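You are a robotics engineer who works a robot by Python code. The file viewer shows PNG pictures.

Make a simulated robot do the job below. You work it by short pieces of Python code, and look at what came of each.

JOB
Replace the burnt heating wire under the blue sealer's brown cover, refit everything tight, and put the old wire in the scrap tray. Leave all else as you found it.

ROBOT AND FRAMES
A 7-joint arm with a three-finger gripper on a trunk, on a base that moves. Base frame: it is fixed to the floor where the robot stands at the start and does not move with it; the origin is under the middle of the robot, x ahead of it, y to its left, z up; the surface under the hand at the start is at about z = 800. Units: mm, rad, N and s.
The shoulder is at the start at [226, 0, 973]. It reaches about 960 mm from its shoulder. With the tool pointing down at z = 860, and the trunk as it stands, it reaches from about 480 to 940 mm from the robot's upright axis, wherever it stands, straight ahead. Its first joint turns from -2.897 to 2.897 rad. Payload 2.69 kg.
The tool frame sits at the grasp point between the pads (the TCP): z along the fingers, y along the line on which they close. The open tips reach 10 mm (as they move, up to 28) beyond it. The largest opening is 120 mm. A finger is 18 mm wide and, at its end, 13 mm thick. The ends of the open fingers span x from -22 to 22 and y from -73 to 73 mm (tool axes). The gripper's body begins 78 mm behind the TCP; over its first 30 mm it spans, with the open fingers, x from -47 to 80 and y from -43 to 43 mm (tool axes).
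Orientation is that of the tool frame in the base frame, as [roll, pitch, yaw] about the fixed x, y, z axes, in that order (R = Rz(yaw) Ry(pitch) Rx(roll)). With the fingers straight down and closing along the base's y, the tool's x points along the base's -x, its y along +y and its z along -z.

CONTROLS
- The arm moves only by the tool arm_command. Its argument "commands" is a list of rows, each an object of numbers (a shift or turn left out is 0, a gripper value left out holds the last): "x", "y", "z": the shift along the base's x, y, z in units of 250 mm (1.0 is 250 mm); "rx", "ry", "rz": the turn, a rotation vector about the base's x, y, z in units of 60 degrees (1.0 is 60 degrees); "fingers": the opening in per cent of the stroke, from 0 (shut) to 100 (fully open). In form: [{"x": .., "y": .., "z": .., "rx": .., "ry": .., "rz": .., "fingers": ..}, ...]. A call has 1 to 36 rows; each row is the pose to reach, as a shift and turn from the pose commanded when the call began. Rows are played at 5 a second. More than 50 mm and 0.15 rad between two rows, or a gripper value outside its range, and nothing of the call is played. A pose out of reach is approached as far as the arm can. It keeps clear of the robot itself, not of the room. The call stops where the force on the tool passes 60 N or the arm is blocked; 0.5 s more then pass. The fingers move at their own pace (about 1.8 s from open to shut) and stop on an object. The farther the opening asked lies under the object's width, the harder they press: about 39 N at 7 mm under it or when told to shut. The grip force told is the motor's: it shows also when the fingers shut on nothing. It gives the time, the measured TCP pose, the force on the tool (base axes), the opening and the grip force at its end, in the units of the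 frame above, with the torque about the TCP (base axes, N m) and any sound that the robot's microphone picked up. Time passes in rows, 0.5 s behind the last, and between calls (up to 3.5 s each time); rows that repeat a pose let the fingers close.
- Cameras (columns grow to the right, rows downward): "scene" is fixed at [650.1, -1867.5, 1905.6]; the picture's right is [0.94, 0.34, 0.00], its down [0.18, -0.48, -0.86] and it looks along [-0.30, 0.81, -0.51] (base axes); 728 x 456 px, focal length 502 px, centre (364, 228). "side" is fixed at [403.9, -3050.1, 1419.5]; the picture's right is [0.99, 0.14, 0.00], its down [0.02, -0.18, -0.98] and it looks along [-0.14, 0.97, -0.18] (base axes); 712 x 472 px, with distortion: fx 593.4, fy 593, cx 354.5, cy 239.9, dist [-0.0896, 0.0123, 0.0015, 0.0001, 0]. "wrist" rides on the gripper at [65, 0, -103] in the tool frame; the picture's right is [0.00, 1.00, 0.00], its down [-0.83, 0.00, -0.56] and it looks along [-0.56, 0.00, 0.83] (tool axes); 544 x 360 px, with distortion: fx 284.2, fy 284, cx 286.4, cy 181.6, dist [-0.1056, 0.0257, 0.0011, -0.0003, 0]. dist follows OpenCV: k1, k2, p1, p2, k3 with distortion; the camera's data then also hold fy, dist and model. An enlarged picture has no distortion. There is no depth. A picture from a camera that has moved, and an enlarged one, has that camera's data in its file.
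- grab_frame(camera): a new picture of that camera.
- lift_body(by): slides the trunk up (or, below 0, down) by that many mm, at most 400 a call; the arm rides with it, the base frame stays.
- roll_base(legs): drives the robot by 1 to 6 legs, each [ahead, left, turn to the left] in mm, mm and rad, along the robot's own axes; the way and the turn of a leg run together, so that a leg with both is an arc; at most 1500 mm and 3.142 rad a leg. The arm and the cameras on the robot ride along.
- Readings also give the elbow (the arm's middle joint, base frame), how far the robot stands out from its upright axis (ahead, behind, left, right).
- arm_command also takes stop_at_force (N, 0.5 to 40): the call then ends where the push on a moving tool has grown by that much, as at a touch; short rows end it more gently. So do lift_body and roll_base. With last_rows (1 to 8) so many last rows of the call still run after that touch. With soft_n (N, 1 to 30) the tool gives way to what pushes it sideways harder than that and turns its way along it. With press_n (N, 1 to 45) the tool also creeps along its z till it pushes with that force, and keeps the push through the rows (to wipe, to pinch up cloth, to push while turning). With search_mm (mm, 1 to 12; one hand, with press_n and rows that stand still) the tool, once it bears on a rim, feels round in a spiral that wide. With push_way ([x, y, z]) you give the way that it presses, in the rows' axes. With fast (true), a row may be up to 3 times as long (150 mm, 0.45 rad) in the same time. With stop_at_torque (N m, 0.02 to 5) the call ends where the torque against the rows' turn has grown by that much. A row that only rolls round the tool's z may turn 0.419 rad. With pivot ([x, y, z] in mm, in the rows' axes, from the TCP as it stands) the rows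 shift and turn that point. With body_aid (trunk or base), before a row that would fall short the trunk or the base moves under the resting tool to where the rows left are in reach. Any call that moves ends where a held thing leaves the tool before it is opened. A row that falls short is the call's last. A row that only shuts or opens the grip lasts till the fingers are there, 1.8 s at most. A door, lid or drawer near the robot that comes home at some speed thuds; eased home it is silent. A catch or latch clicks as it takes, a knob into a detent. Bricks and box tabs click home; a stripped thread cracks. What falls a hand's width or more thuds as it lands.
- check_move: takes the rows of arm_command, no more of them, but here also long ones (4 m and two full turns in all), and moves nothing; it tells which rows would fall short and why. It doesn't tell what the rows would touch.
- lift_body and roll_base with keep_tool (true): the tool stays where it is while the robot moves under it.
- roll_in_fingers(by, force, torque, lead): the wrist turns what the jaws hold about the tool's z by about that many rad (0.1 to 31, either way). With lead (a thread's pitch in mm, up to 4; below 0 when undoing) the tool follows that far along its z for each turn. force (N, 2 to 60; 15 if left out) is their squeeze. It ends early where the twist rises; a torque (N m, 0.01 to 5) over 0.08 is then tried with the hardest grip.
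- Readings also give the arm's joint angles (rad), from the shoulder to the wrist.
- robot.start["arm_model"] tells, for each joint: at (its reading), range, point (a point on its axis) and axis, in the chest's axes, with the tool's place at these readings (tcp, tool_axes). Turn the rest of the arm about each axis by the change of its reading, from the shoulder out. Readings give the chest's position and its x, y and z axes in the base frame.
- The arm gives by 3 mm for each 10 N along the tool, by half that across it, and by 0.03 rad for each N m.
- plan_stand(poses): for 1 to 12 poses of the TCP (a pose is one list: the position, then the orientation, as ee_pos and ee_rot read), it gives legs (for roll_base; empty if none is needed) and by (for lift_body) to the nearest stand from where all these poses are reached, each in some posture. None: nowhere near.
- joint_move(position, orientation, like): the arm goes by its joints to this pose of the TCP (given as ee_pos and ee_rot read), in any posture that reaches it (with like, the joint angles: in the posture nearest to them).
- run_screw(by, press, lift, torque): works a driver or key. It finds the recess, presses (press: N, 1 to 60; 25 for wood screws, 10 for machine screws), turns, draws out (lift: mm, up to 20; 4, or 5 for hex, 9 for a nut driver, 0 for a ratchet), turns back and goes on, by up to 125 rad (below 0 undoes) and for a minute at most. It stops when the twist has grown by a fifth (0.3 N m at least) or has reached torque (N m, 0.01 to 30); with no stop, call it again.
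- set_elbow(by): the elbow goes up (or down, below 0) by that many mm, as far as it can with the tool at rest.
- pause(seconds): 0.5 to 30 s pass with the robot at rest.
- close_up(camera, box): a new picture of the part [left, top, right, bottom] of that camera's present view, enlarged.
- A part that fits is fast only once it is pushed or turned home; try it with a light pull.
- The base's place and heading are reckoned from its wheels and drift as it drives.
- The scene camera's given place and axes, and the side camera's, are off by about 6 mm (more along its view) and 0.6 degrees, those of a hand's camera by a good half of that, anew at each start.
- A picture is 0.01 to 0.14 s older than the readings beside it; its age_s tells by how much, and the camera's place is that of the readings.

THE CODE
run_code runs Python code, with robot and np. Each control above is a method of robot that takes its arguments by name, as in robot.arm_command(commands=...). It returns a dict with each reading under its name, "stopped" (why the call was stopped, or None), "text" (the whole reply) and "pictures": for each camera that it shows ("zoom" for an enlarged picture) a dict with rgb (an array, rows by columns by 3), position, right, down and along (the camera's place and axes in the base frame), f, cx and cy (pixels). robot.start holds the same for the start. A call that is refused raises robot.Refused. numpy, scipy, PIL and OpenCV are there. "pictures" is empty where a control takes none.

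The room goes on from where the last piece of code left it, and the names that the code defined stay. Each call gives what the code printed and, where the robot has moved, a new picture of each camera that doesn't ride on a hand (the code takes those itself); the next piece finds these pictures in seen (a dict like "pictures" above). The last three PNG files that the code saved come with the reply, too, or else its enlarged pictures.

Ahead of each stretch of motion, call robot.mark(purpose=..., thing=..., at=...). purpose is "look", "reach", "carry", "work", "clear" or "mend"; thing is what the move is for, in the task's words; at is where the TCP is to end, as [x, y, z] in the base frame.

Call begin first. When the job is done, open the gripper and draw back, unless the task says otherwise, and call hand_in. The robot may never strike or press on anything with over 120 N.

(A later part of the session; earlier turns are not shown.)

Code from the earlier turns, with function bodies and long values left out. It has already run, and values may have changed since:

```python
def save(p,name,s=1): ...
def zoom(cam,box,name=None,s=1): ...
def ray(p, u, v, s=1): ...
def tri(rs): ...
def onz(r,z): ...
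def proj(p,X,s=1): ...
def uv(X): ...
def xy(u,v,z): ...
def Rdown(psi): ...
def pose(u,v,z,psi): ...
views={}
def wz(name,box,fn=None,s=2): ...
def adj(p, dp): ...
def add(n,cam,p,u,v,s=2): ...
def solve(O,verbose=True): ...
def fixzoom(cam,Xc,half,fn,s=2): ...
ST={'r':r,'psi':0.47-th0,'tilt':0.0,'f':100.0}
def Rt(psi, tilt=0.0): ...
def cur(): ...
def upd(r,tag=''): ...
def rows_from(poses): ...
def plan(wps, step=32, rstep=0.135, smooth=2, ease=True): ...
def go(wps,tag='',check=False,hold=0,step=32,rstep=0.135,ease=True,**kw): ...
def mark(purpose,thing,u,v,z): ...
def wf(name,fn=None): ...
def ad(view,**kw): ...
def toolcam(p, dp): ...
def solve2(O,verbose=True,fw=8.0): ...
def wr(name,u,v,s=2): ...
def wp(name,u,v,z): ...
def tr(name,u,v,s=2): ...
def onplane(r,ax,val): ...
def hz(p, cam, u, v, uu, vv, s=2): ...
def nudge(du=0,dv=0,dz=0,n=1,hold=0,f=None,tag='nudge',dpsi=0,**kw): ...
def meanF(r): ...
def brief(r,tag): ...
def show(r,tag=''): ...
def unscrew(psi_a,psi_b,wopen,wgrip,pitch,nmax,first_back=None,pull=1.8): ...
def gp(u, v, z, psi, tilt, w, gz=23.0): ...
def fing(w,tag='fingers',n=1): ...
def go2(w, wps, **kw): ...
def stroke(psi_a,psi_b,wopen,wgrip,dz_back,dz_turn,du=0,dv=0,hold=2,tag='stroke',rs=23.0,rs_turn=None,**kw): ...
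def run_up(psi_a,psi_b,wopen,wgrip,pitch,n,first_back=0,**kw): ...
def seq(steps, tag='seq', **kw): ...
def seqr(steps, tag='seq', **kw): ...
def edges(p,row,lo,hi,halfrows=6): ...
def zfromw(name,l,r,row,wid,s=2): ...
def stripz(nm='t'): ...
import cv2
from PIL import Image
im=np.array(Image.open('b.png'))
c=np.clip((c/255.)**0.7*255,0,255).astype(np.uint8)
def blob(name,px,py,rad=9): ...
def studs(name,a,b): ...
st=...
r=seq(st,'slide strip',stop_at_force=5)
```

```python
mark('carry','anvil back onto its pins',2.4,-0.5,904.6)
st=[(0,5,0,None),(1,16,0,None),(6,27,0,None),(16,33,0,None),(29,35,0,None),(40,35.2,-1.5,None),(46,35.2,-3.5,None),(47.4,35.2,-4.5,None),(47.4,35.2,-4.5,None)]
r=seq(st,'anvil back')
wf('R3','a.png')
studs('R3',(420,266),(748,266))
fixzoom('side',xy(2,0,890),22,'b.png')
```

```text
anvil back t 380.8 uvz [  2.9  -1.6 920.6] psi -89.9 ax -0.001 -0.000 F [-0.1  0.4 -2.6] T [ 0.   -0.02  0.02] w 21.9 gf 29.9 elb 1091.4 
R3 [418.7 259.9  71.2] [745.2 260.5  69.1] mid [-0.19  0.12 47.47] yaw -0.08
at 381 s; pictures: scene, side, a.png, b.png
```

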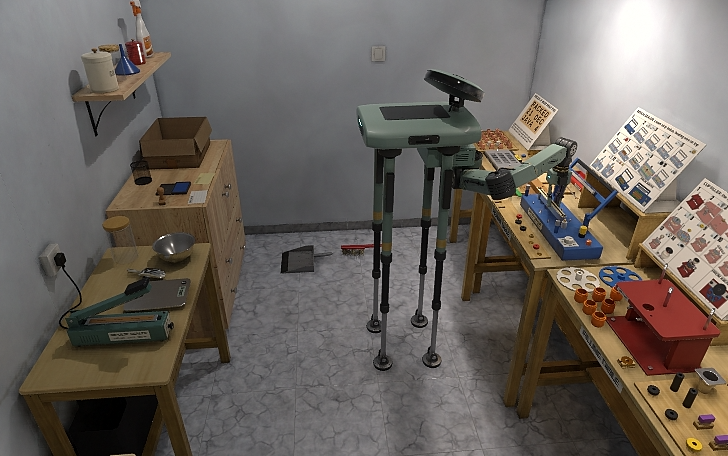

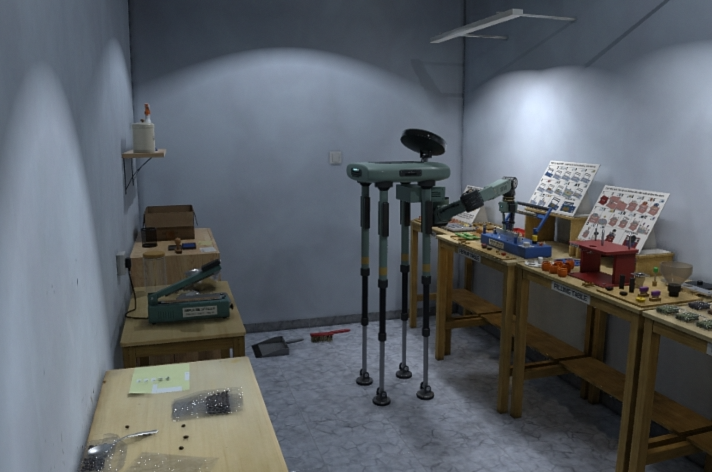

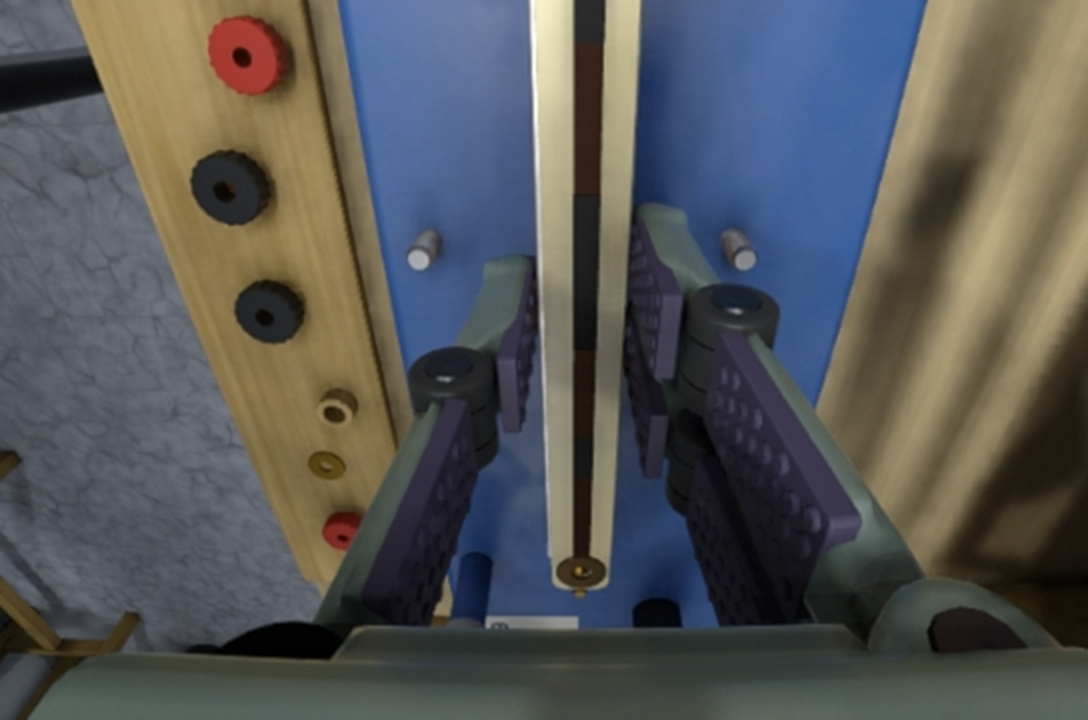

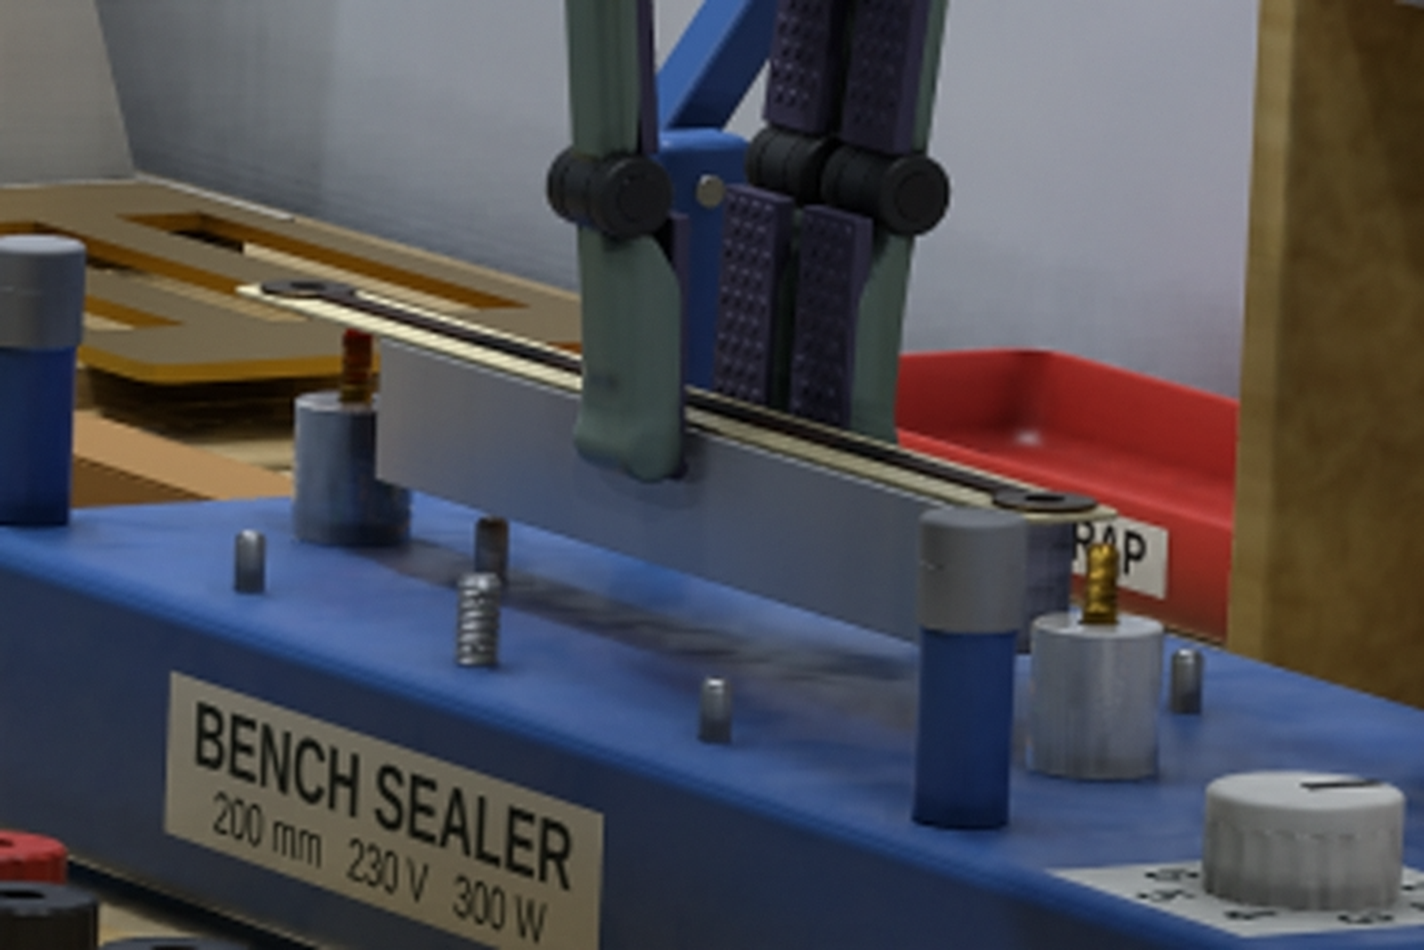

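```python
st=[(-0.8,0,-1.5,None),(-0.9,0,-3.5,None),(-0.9,0,-5.5,None),(-0.9,0,-8,None),(-0.8,0,-11,None),(-0.7,0,-14,None),(-0.7,0,-16,None),(-0.7,0,-17.3,None),(-0.7,0,-17.3,None),(-0.7,0,-17.3,None)]
r=seq(st,'anvil down',stop_at_force=7)
print(r['stopped'])
wf('R4','a.png')
studs('R4',(406,286),(759,283))
fixzoom('side',xy(2,0,890),22,'b.png')
fixzoom('scene',xy(2,0,890),30,'c.png')
```

```text
anvil down t 383.0 uvz [  2.1   1.8 904.9] psi -89.9 ax 0.003 0.000 F [ 2.5 -0.2  1.1] T [-0.02 -0.04  0.02] w 21.9 gf 29.9 elb 1082.2 
None
R4 [406.  287.8  74.2] [762.8 284.4  43.9] mid [-0.31  0.49 30.83] yaw 0.63
at 383 s; pictures: scene, side, a.png, b.png, c.png
```

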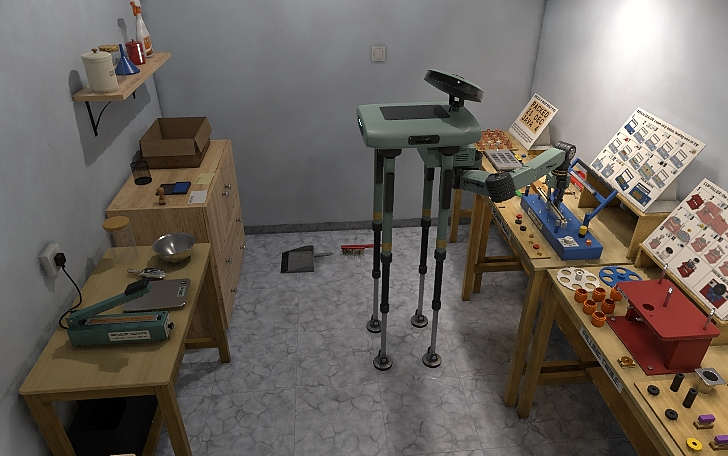

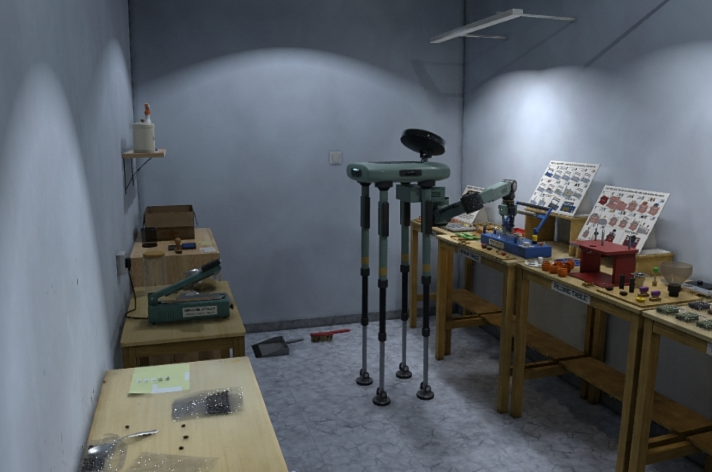

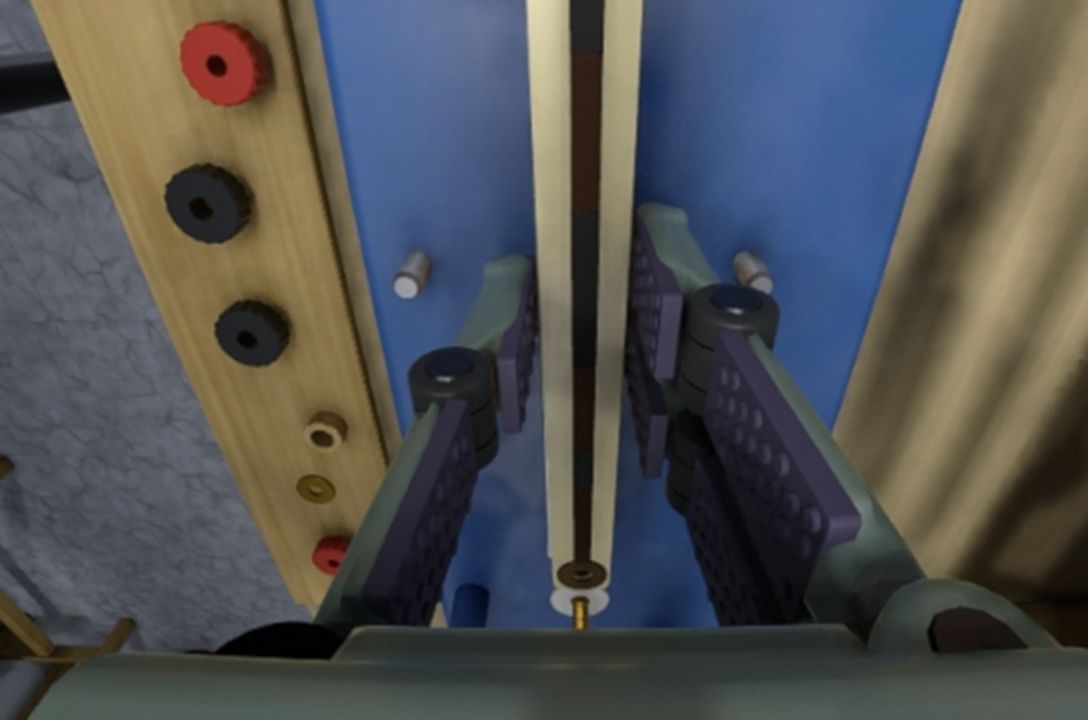

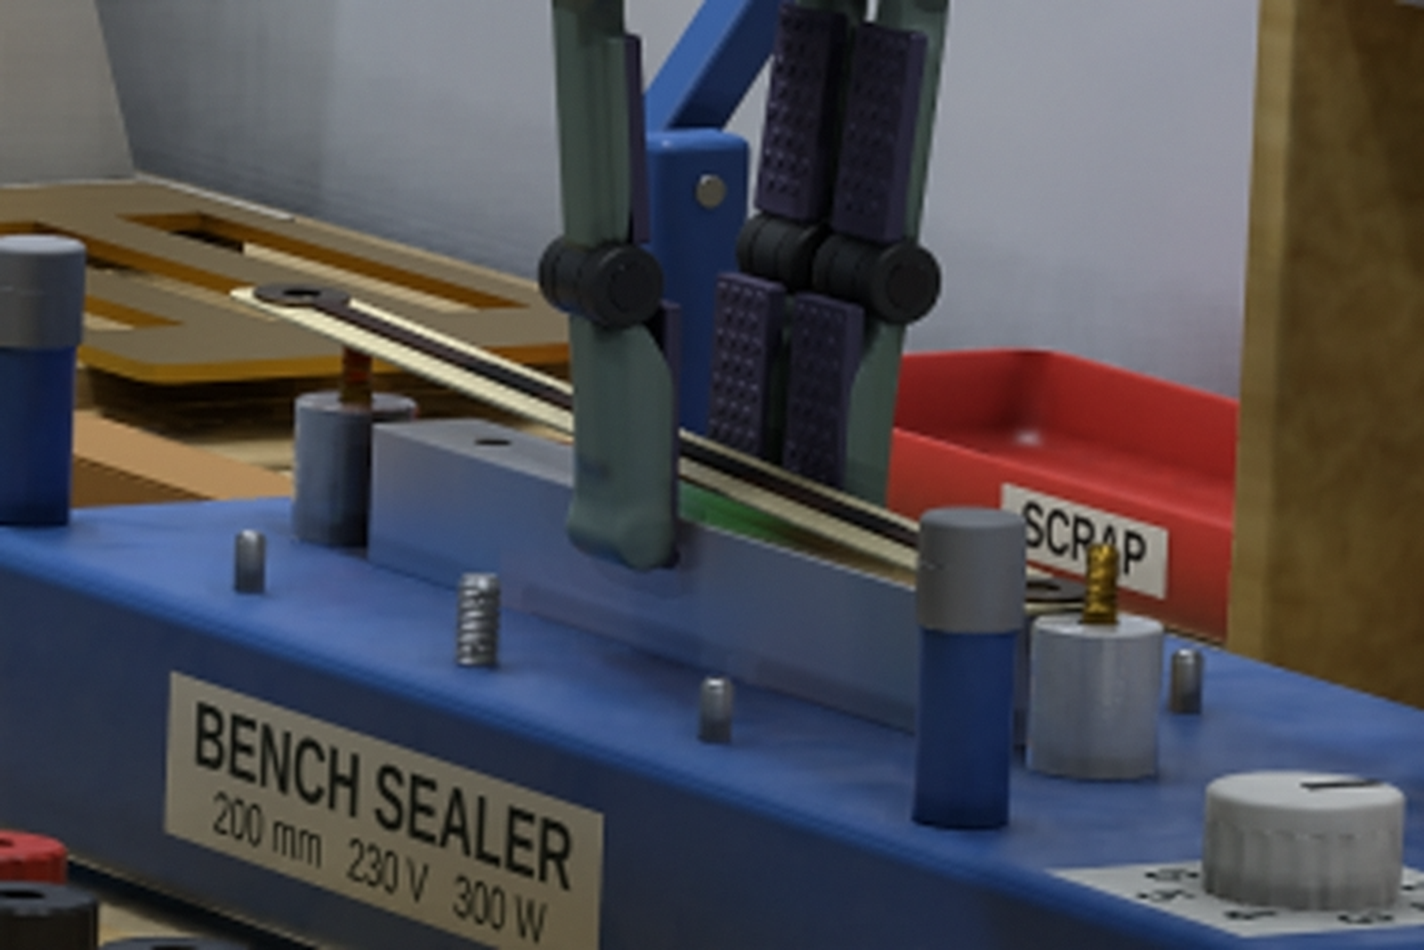

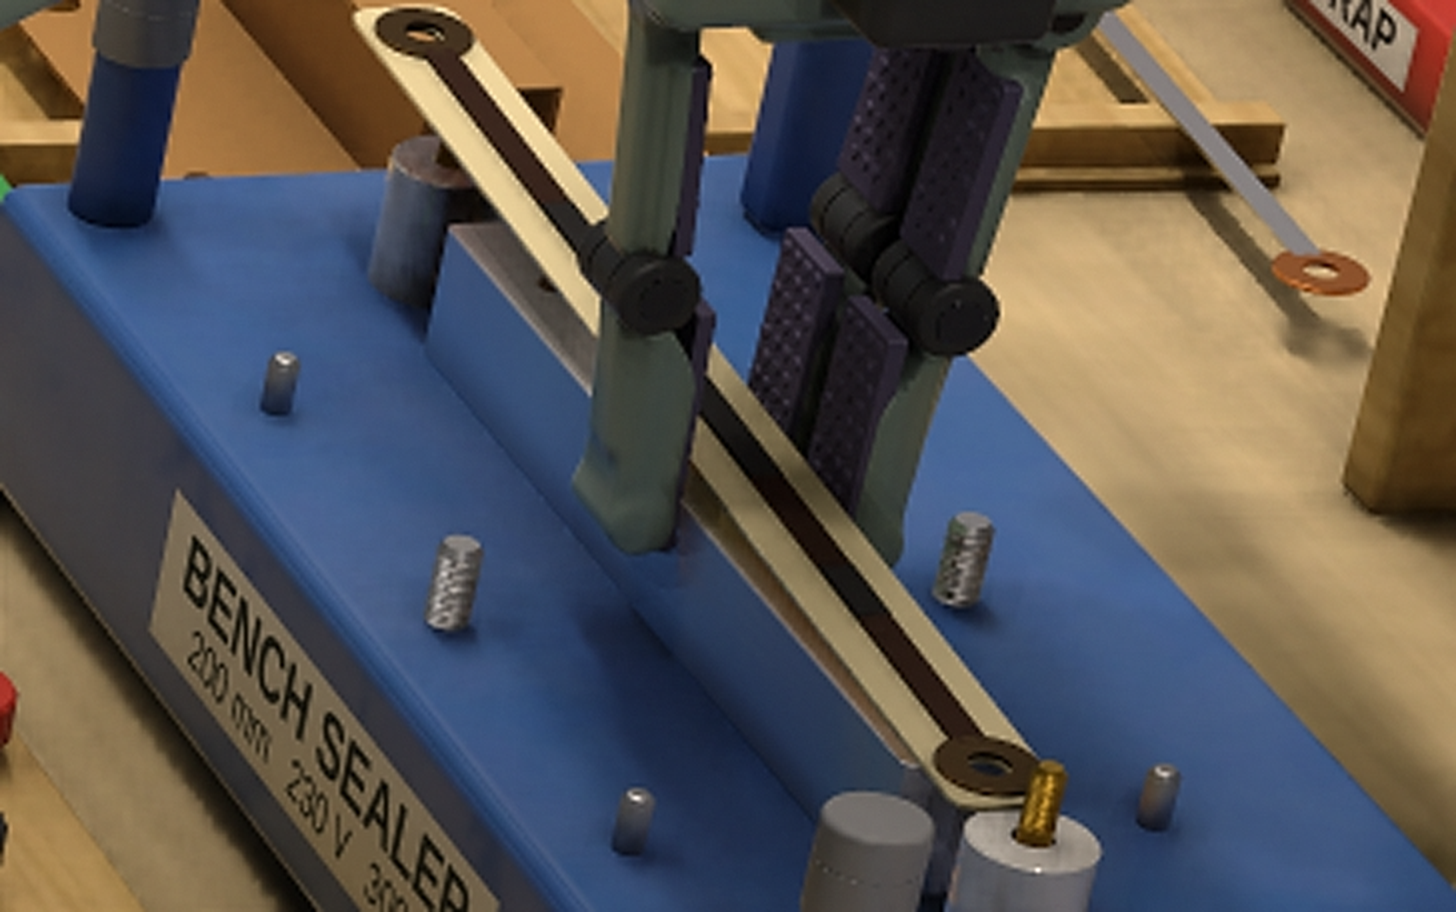

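```python
e0=onplane(tr('R0',580,605),2,16.3);e4=onplane(tr('R4',582,574),2,16.5)
print(e0,e4,e4-e0)
mark('reach','strip with old wire',2.4,19.5,915.7)
a=np.radians(3.4)
st=[(0,0,0,0,0,0,28),(0.4,0,1,0,0,0,28),(0.5,5,6,a*0.3,0,0,28),(0.5,14,10.5,a*0.75,0,0,28),(0.5,19.6,12.2,a,0,0,28),(0.5,19.6,12.2,a,0,0,28)]
r=seqr(st,'to strip');ST['tilt']=-a
wf('R5','a.png')
fixzoom('side',xy(2,0,890),22,'b.png')
fixzoom('scene',xy(2,0,890),30,'c.png')
```

```text
[-121.29   -0.05   16.3 ] [-102.82    0.53   16.5 ] [18.47  0.57  0.2 ]
to strip t 385.0 uvz [  2.9  18.7 914.7] psi -89.7 ax 0.003 0.054 F [ 0.2 -0.1 -1.4] T [0.03 0.03 0.03] w 27.7 gf 0.0 elb 1080.1
at 385 s; pictures: scene, side, a.png, b.png, c.png
```

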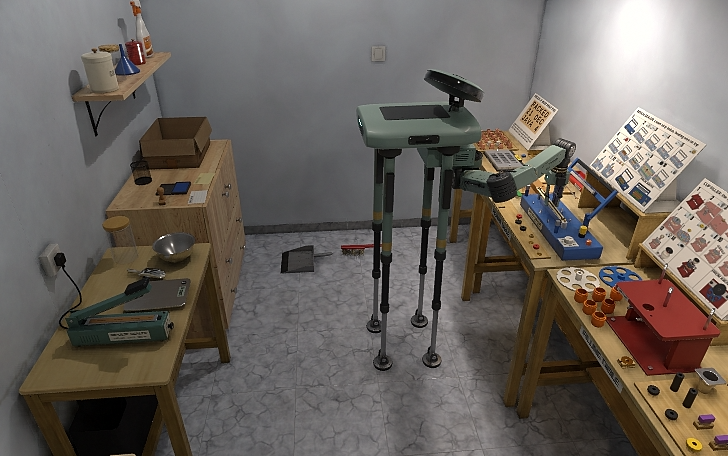

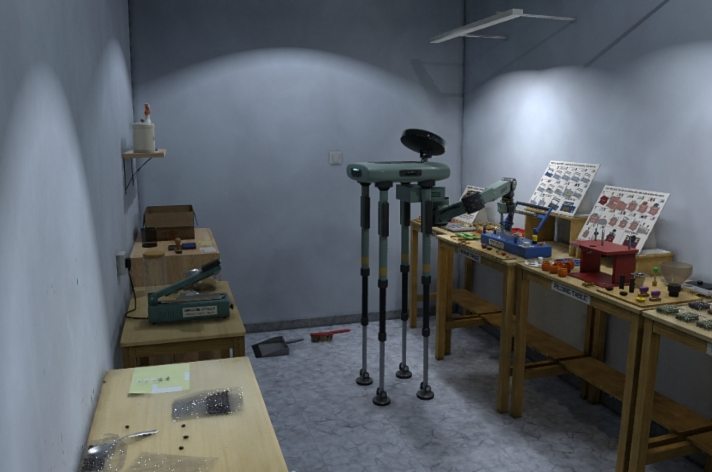

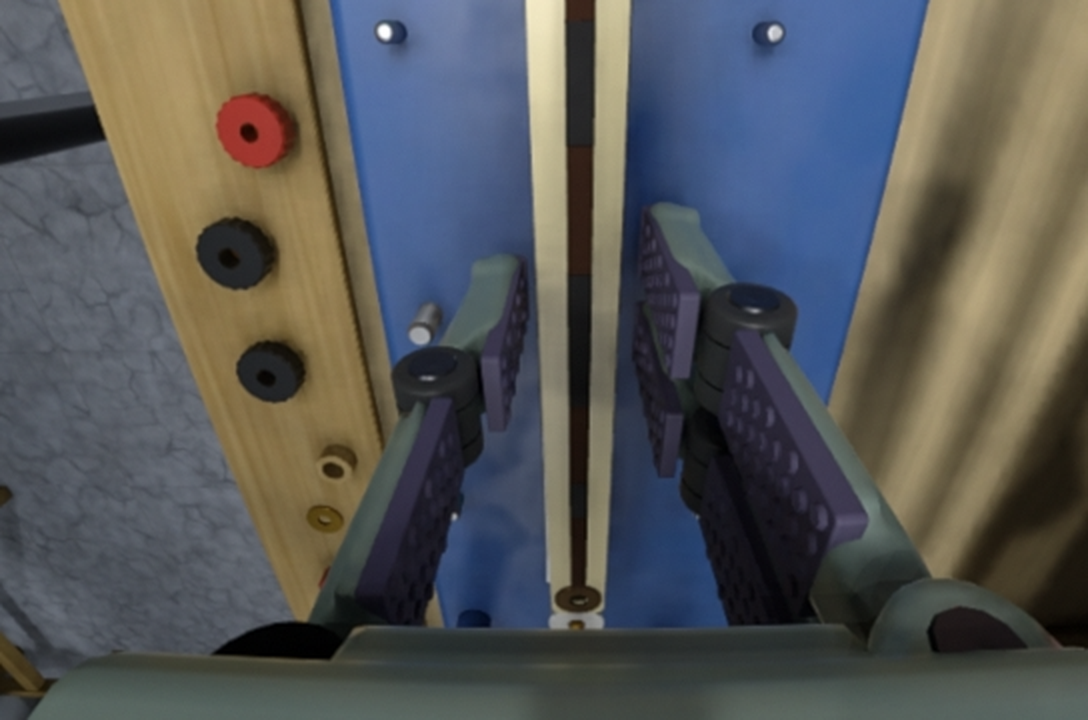

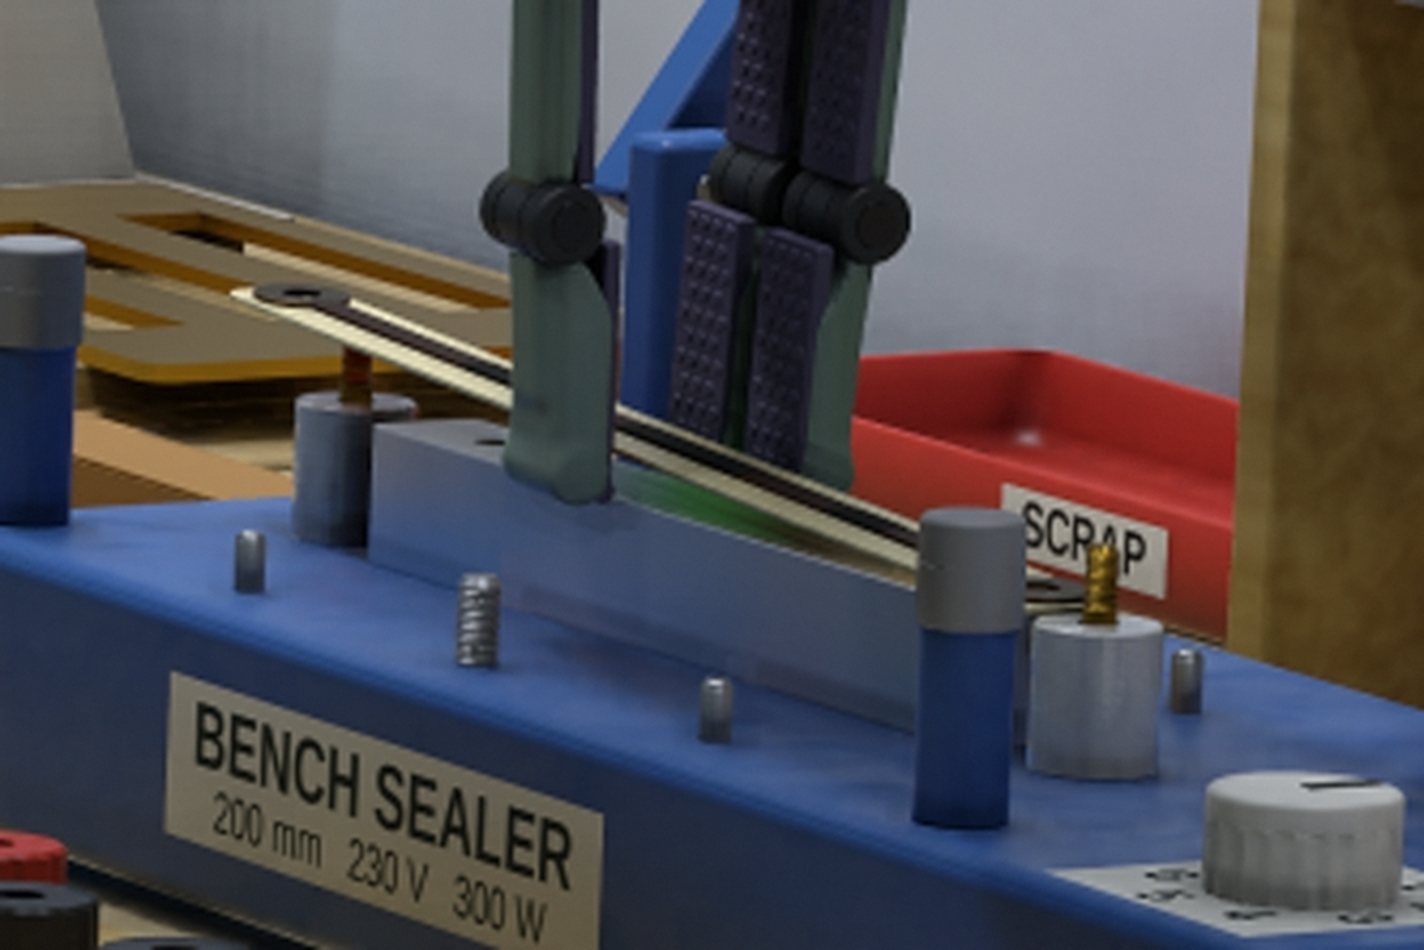

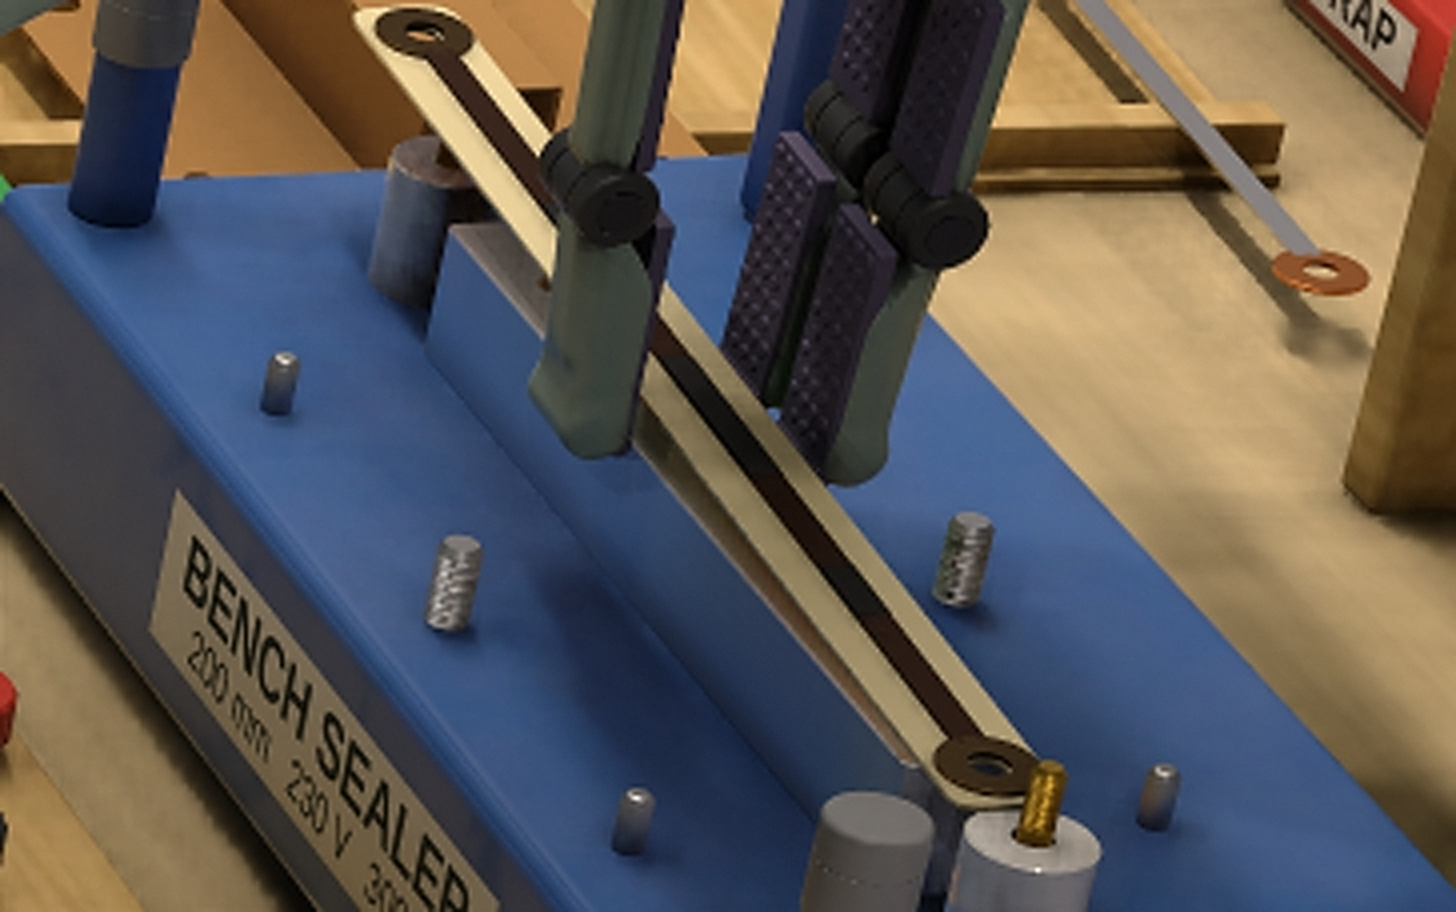

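```python
r=seq([(-0.8,0,0.3,22),(-0.8,0,0.3,13),(-0.8,0,0.3,13),(-0.8,0,0.3,13)],'grip strip')
wf('R6','a.png')
fixzoom('side',xy(2,0,890),22,'b.png')
wz('R6z',[230,60,350,320],'c.png')
```

```text
grip strip t 386.6 uvz [  2.3  18.9 915.7] psi -89.7 ax 0.003 0.054 F [ 0.5 -0.   0.6] T [ 0.01 -0.    0.02] w 20.2 gf 30.3 elb 1081.1
at 387 s; pictures: scene, side, a.png, b.png, c.png
```

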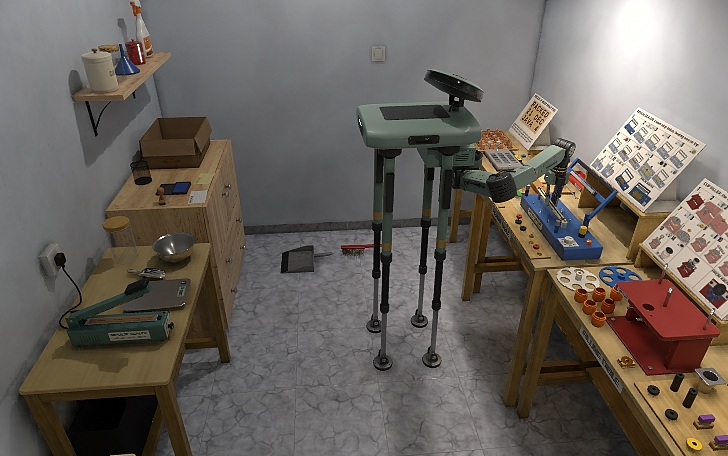

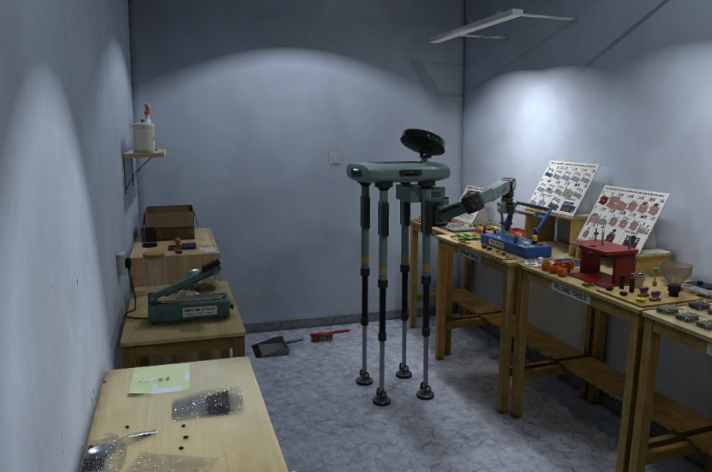

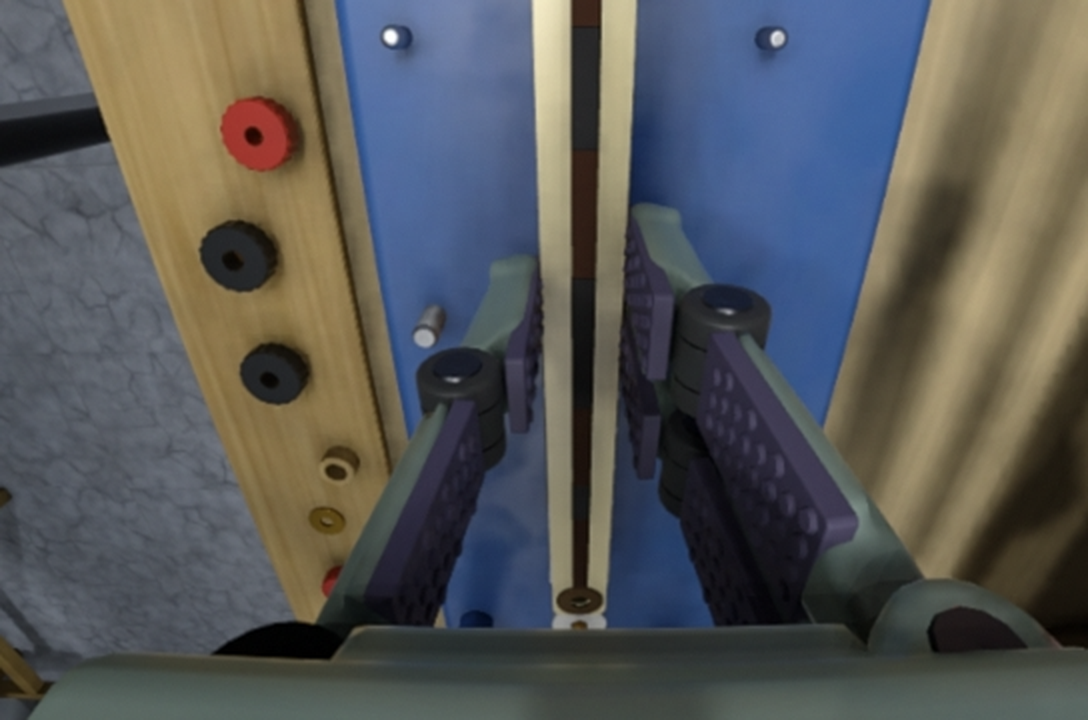

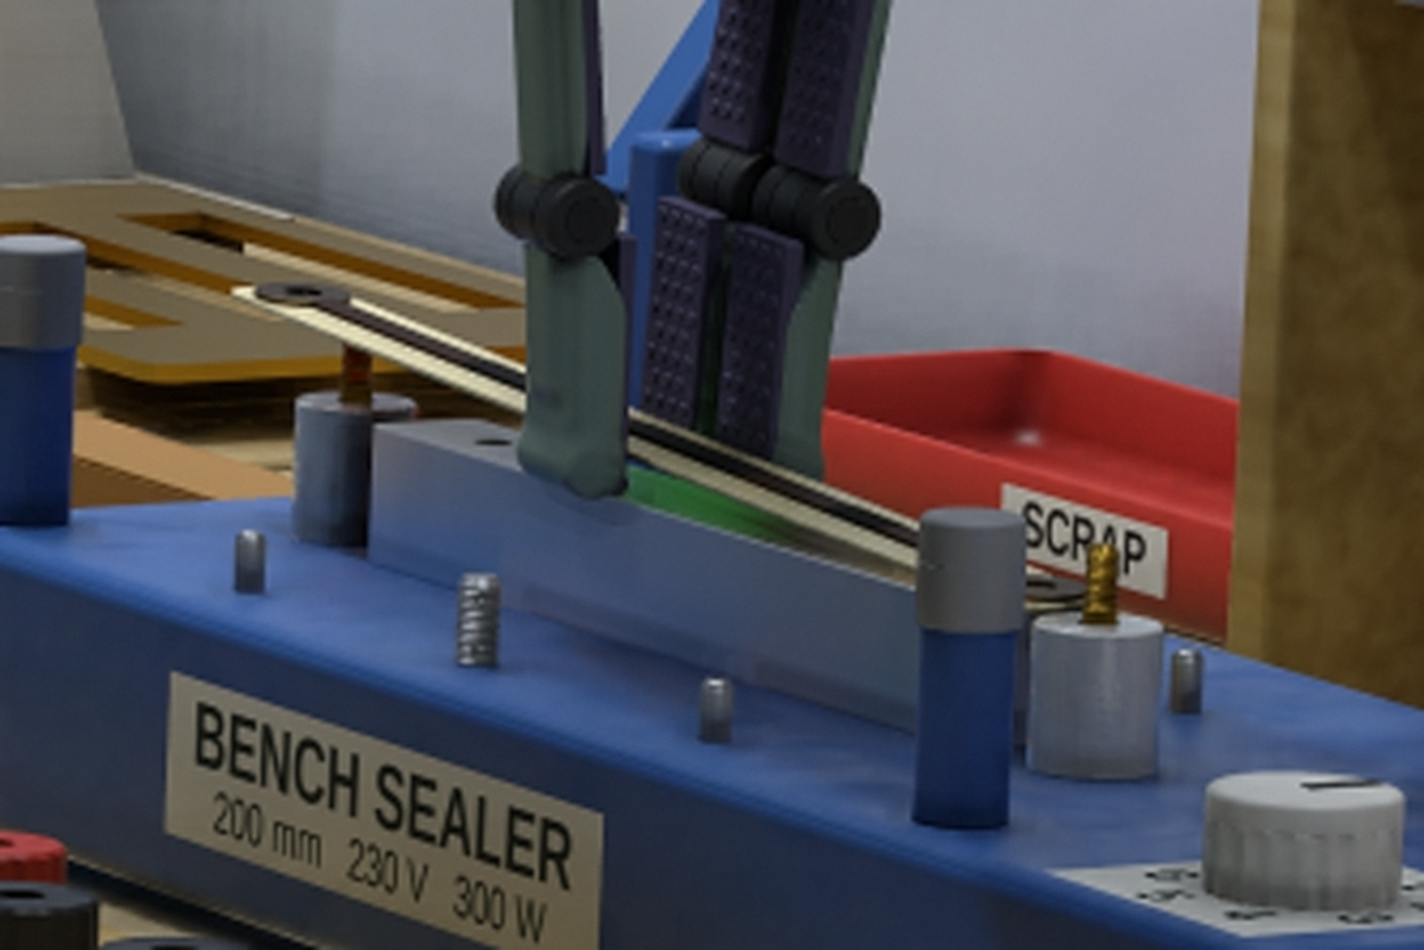

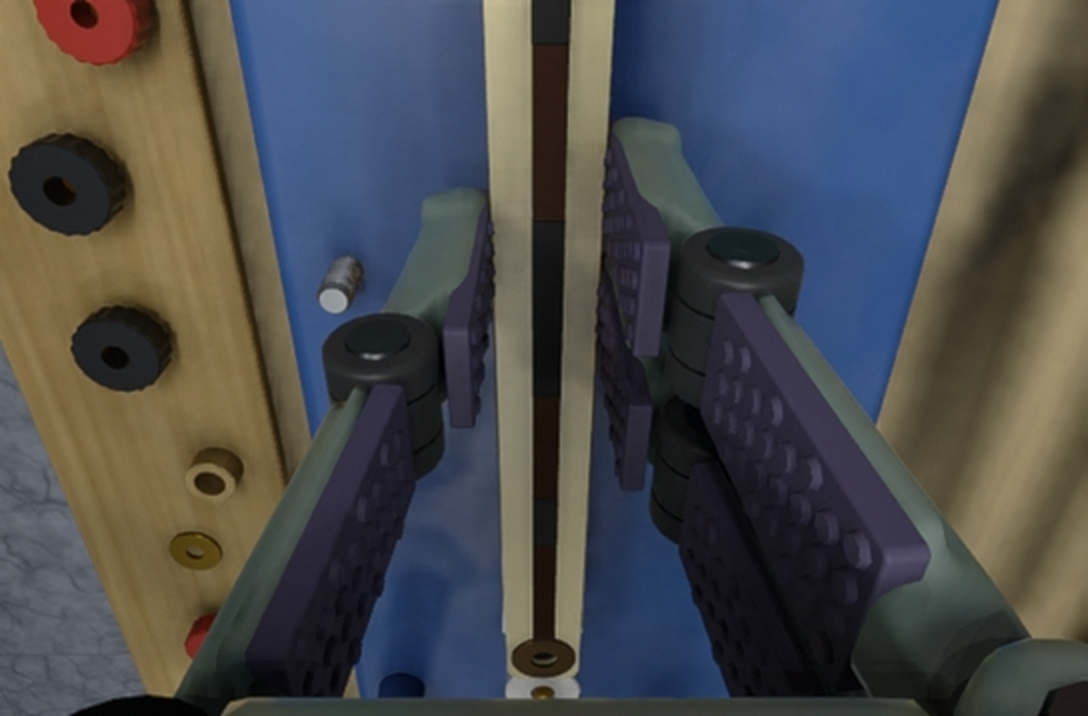

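```python
def piv(al,vp=-68.,dz=0.,L=176.7,u=2.4,zt=21.2,psi=-89.7):
    a=np.radians(al);xv,xz=np.cos(a),np.sin(a);zv,zz=np.sin(a),-np.cos(a)
    return (u,vp+L*xv-zt*zv,886.4+dz+L*xz-zt*zz,psi,-al,None)
for al in (3.4,8,15,25,35,45,55): print(np.round(piv(al)[:5],1))
W=[(2.4,26,924,-89.7,-4.5,None),(2.4,70,930,-89.7,-7,None),piv(8),piv(15),piv(25),piv(35),piv(45),piv(55)]
go(W,check=True)
```

```text
[  2.4 107.1 918.  -89.7  -3.4]
[  2.4 104.  932.  -89.7  -8. ]
[  2.4  97.2 952.6 -89.7 -15. ]
[  2.4  83.2 980.3 -89.7 -25. ]
[   2.4   64.6 1005.1  -89.7  -35. ]
[   2.4   42.  1026.3  -89.7  -45. ]
[   2.4   16.  1043.3  -89.7  -55. ]
11 every row is in reach
at 387 s; pictures: scene, side
```

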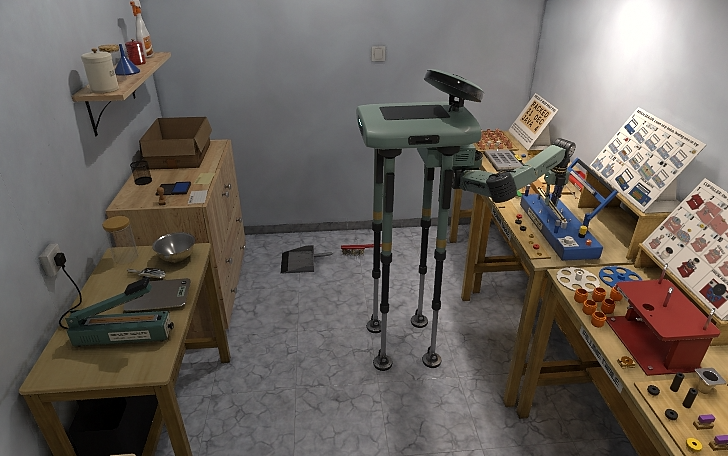

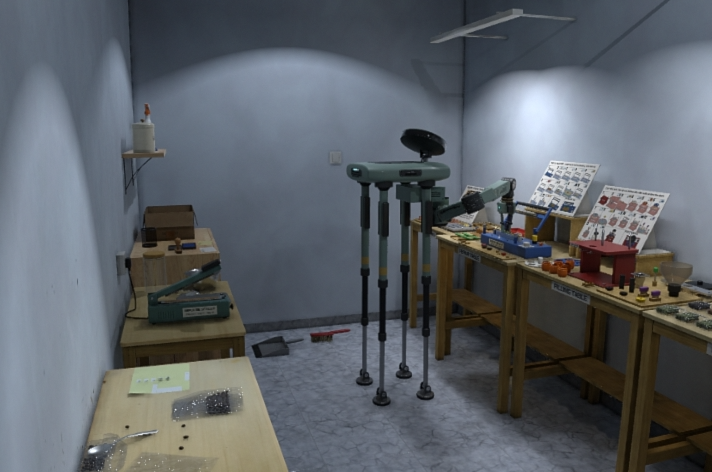

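```python
mark('work','old wire, slid along the strip',*piv(26)[:3])
W=[(2.4,24,923,-89.7,-4.2,None),(2.4,70,929,-89.7,-6.5,None),(2.4,97,932,-89.7,-8,None),piv(11),piv(15),piv(20),piv(26)]
r=go(W,'tilt26',step=11,rstep=0.04,hold=1)
wf('R7','a.png')
fixzoom('side',xy(2,30,930),30,'b.png')
fixzoom('scene',xy(2,30,930),42,'c.png')
```

```text
tilt26 t 390.3 uvz [  1.9  80.4 981.5] psi -89.7 ax -0.003 0.441 F [ 0.2 -1.1 -0.1] T [ 0.   -0.02 -0.04] w 20.2 gf 29.5 elb 1049.1
at 390 s; pictures: scene, side, a.png, b.png, c.png
```

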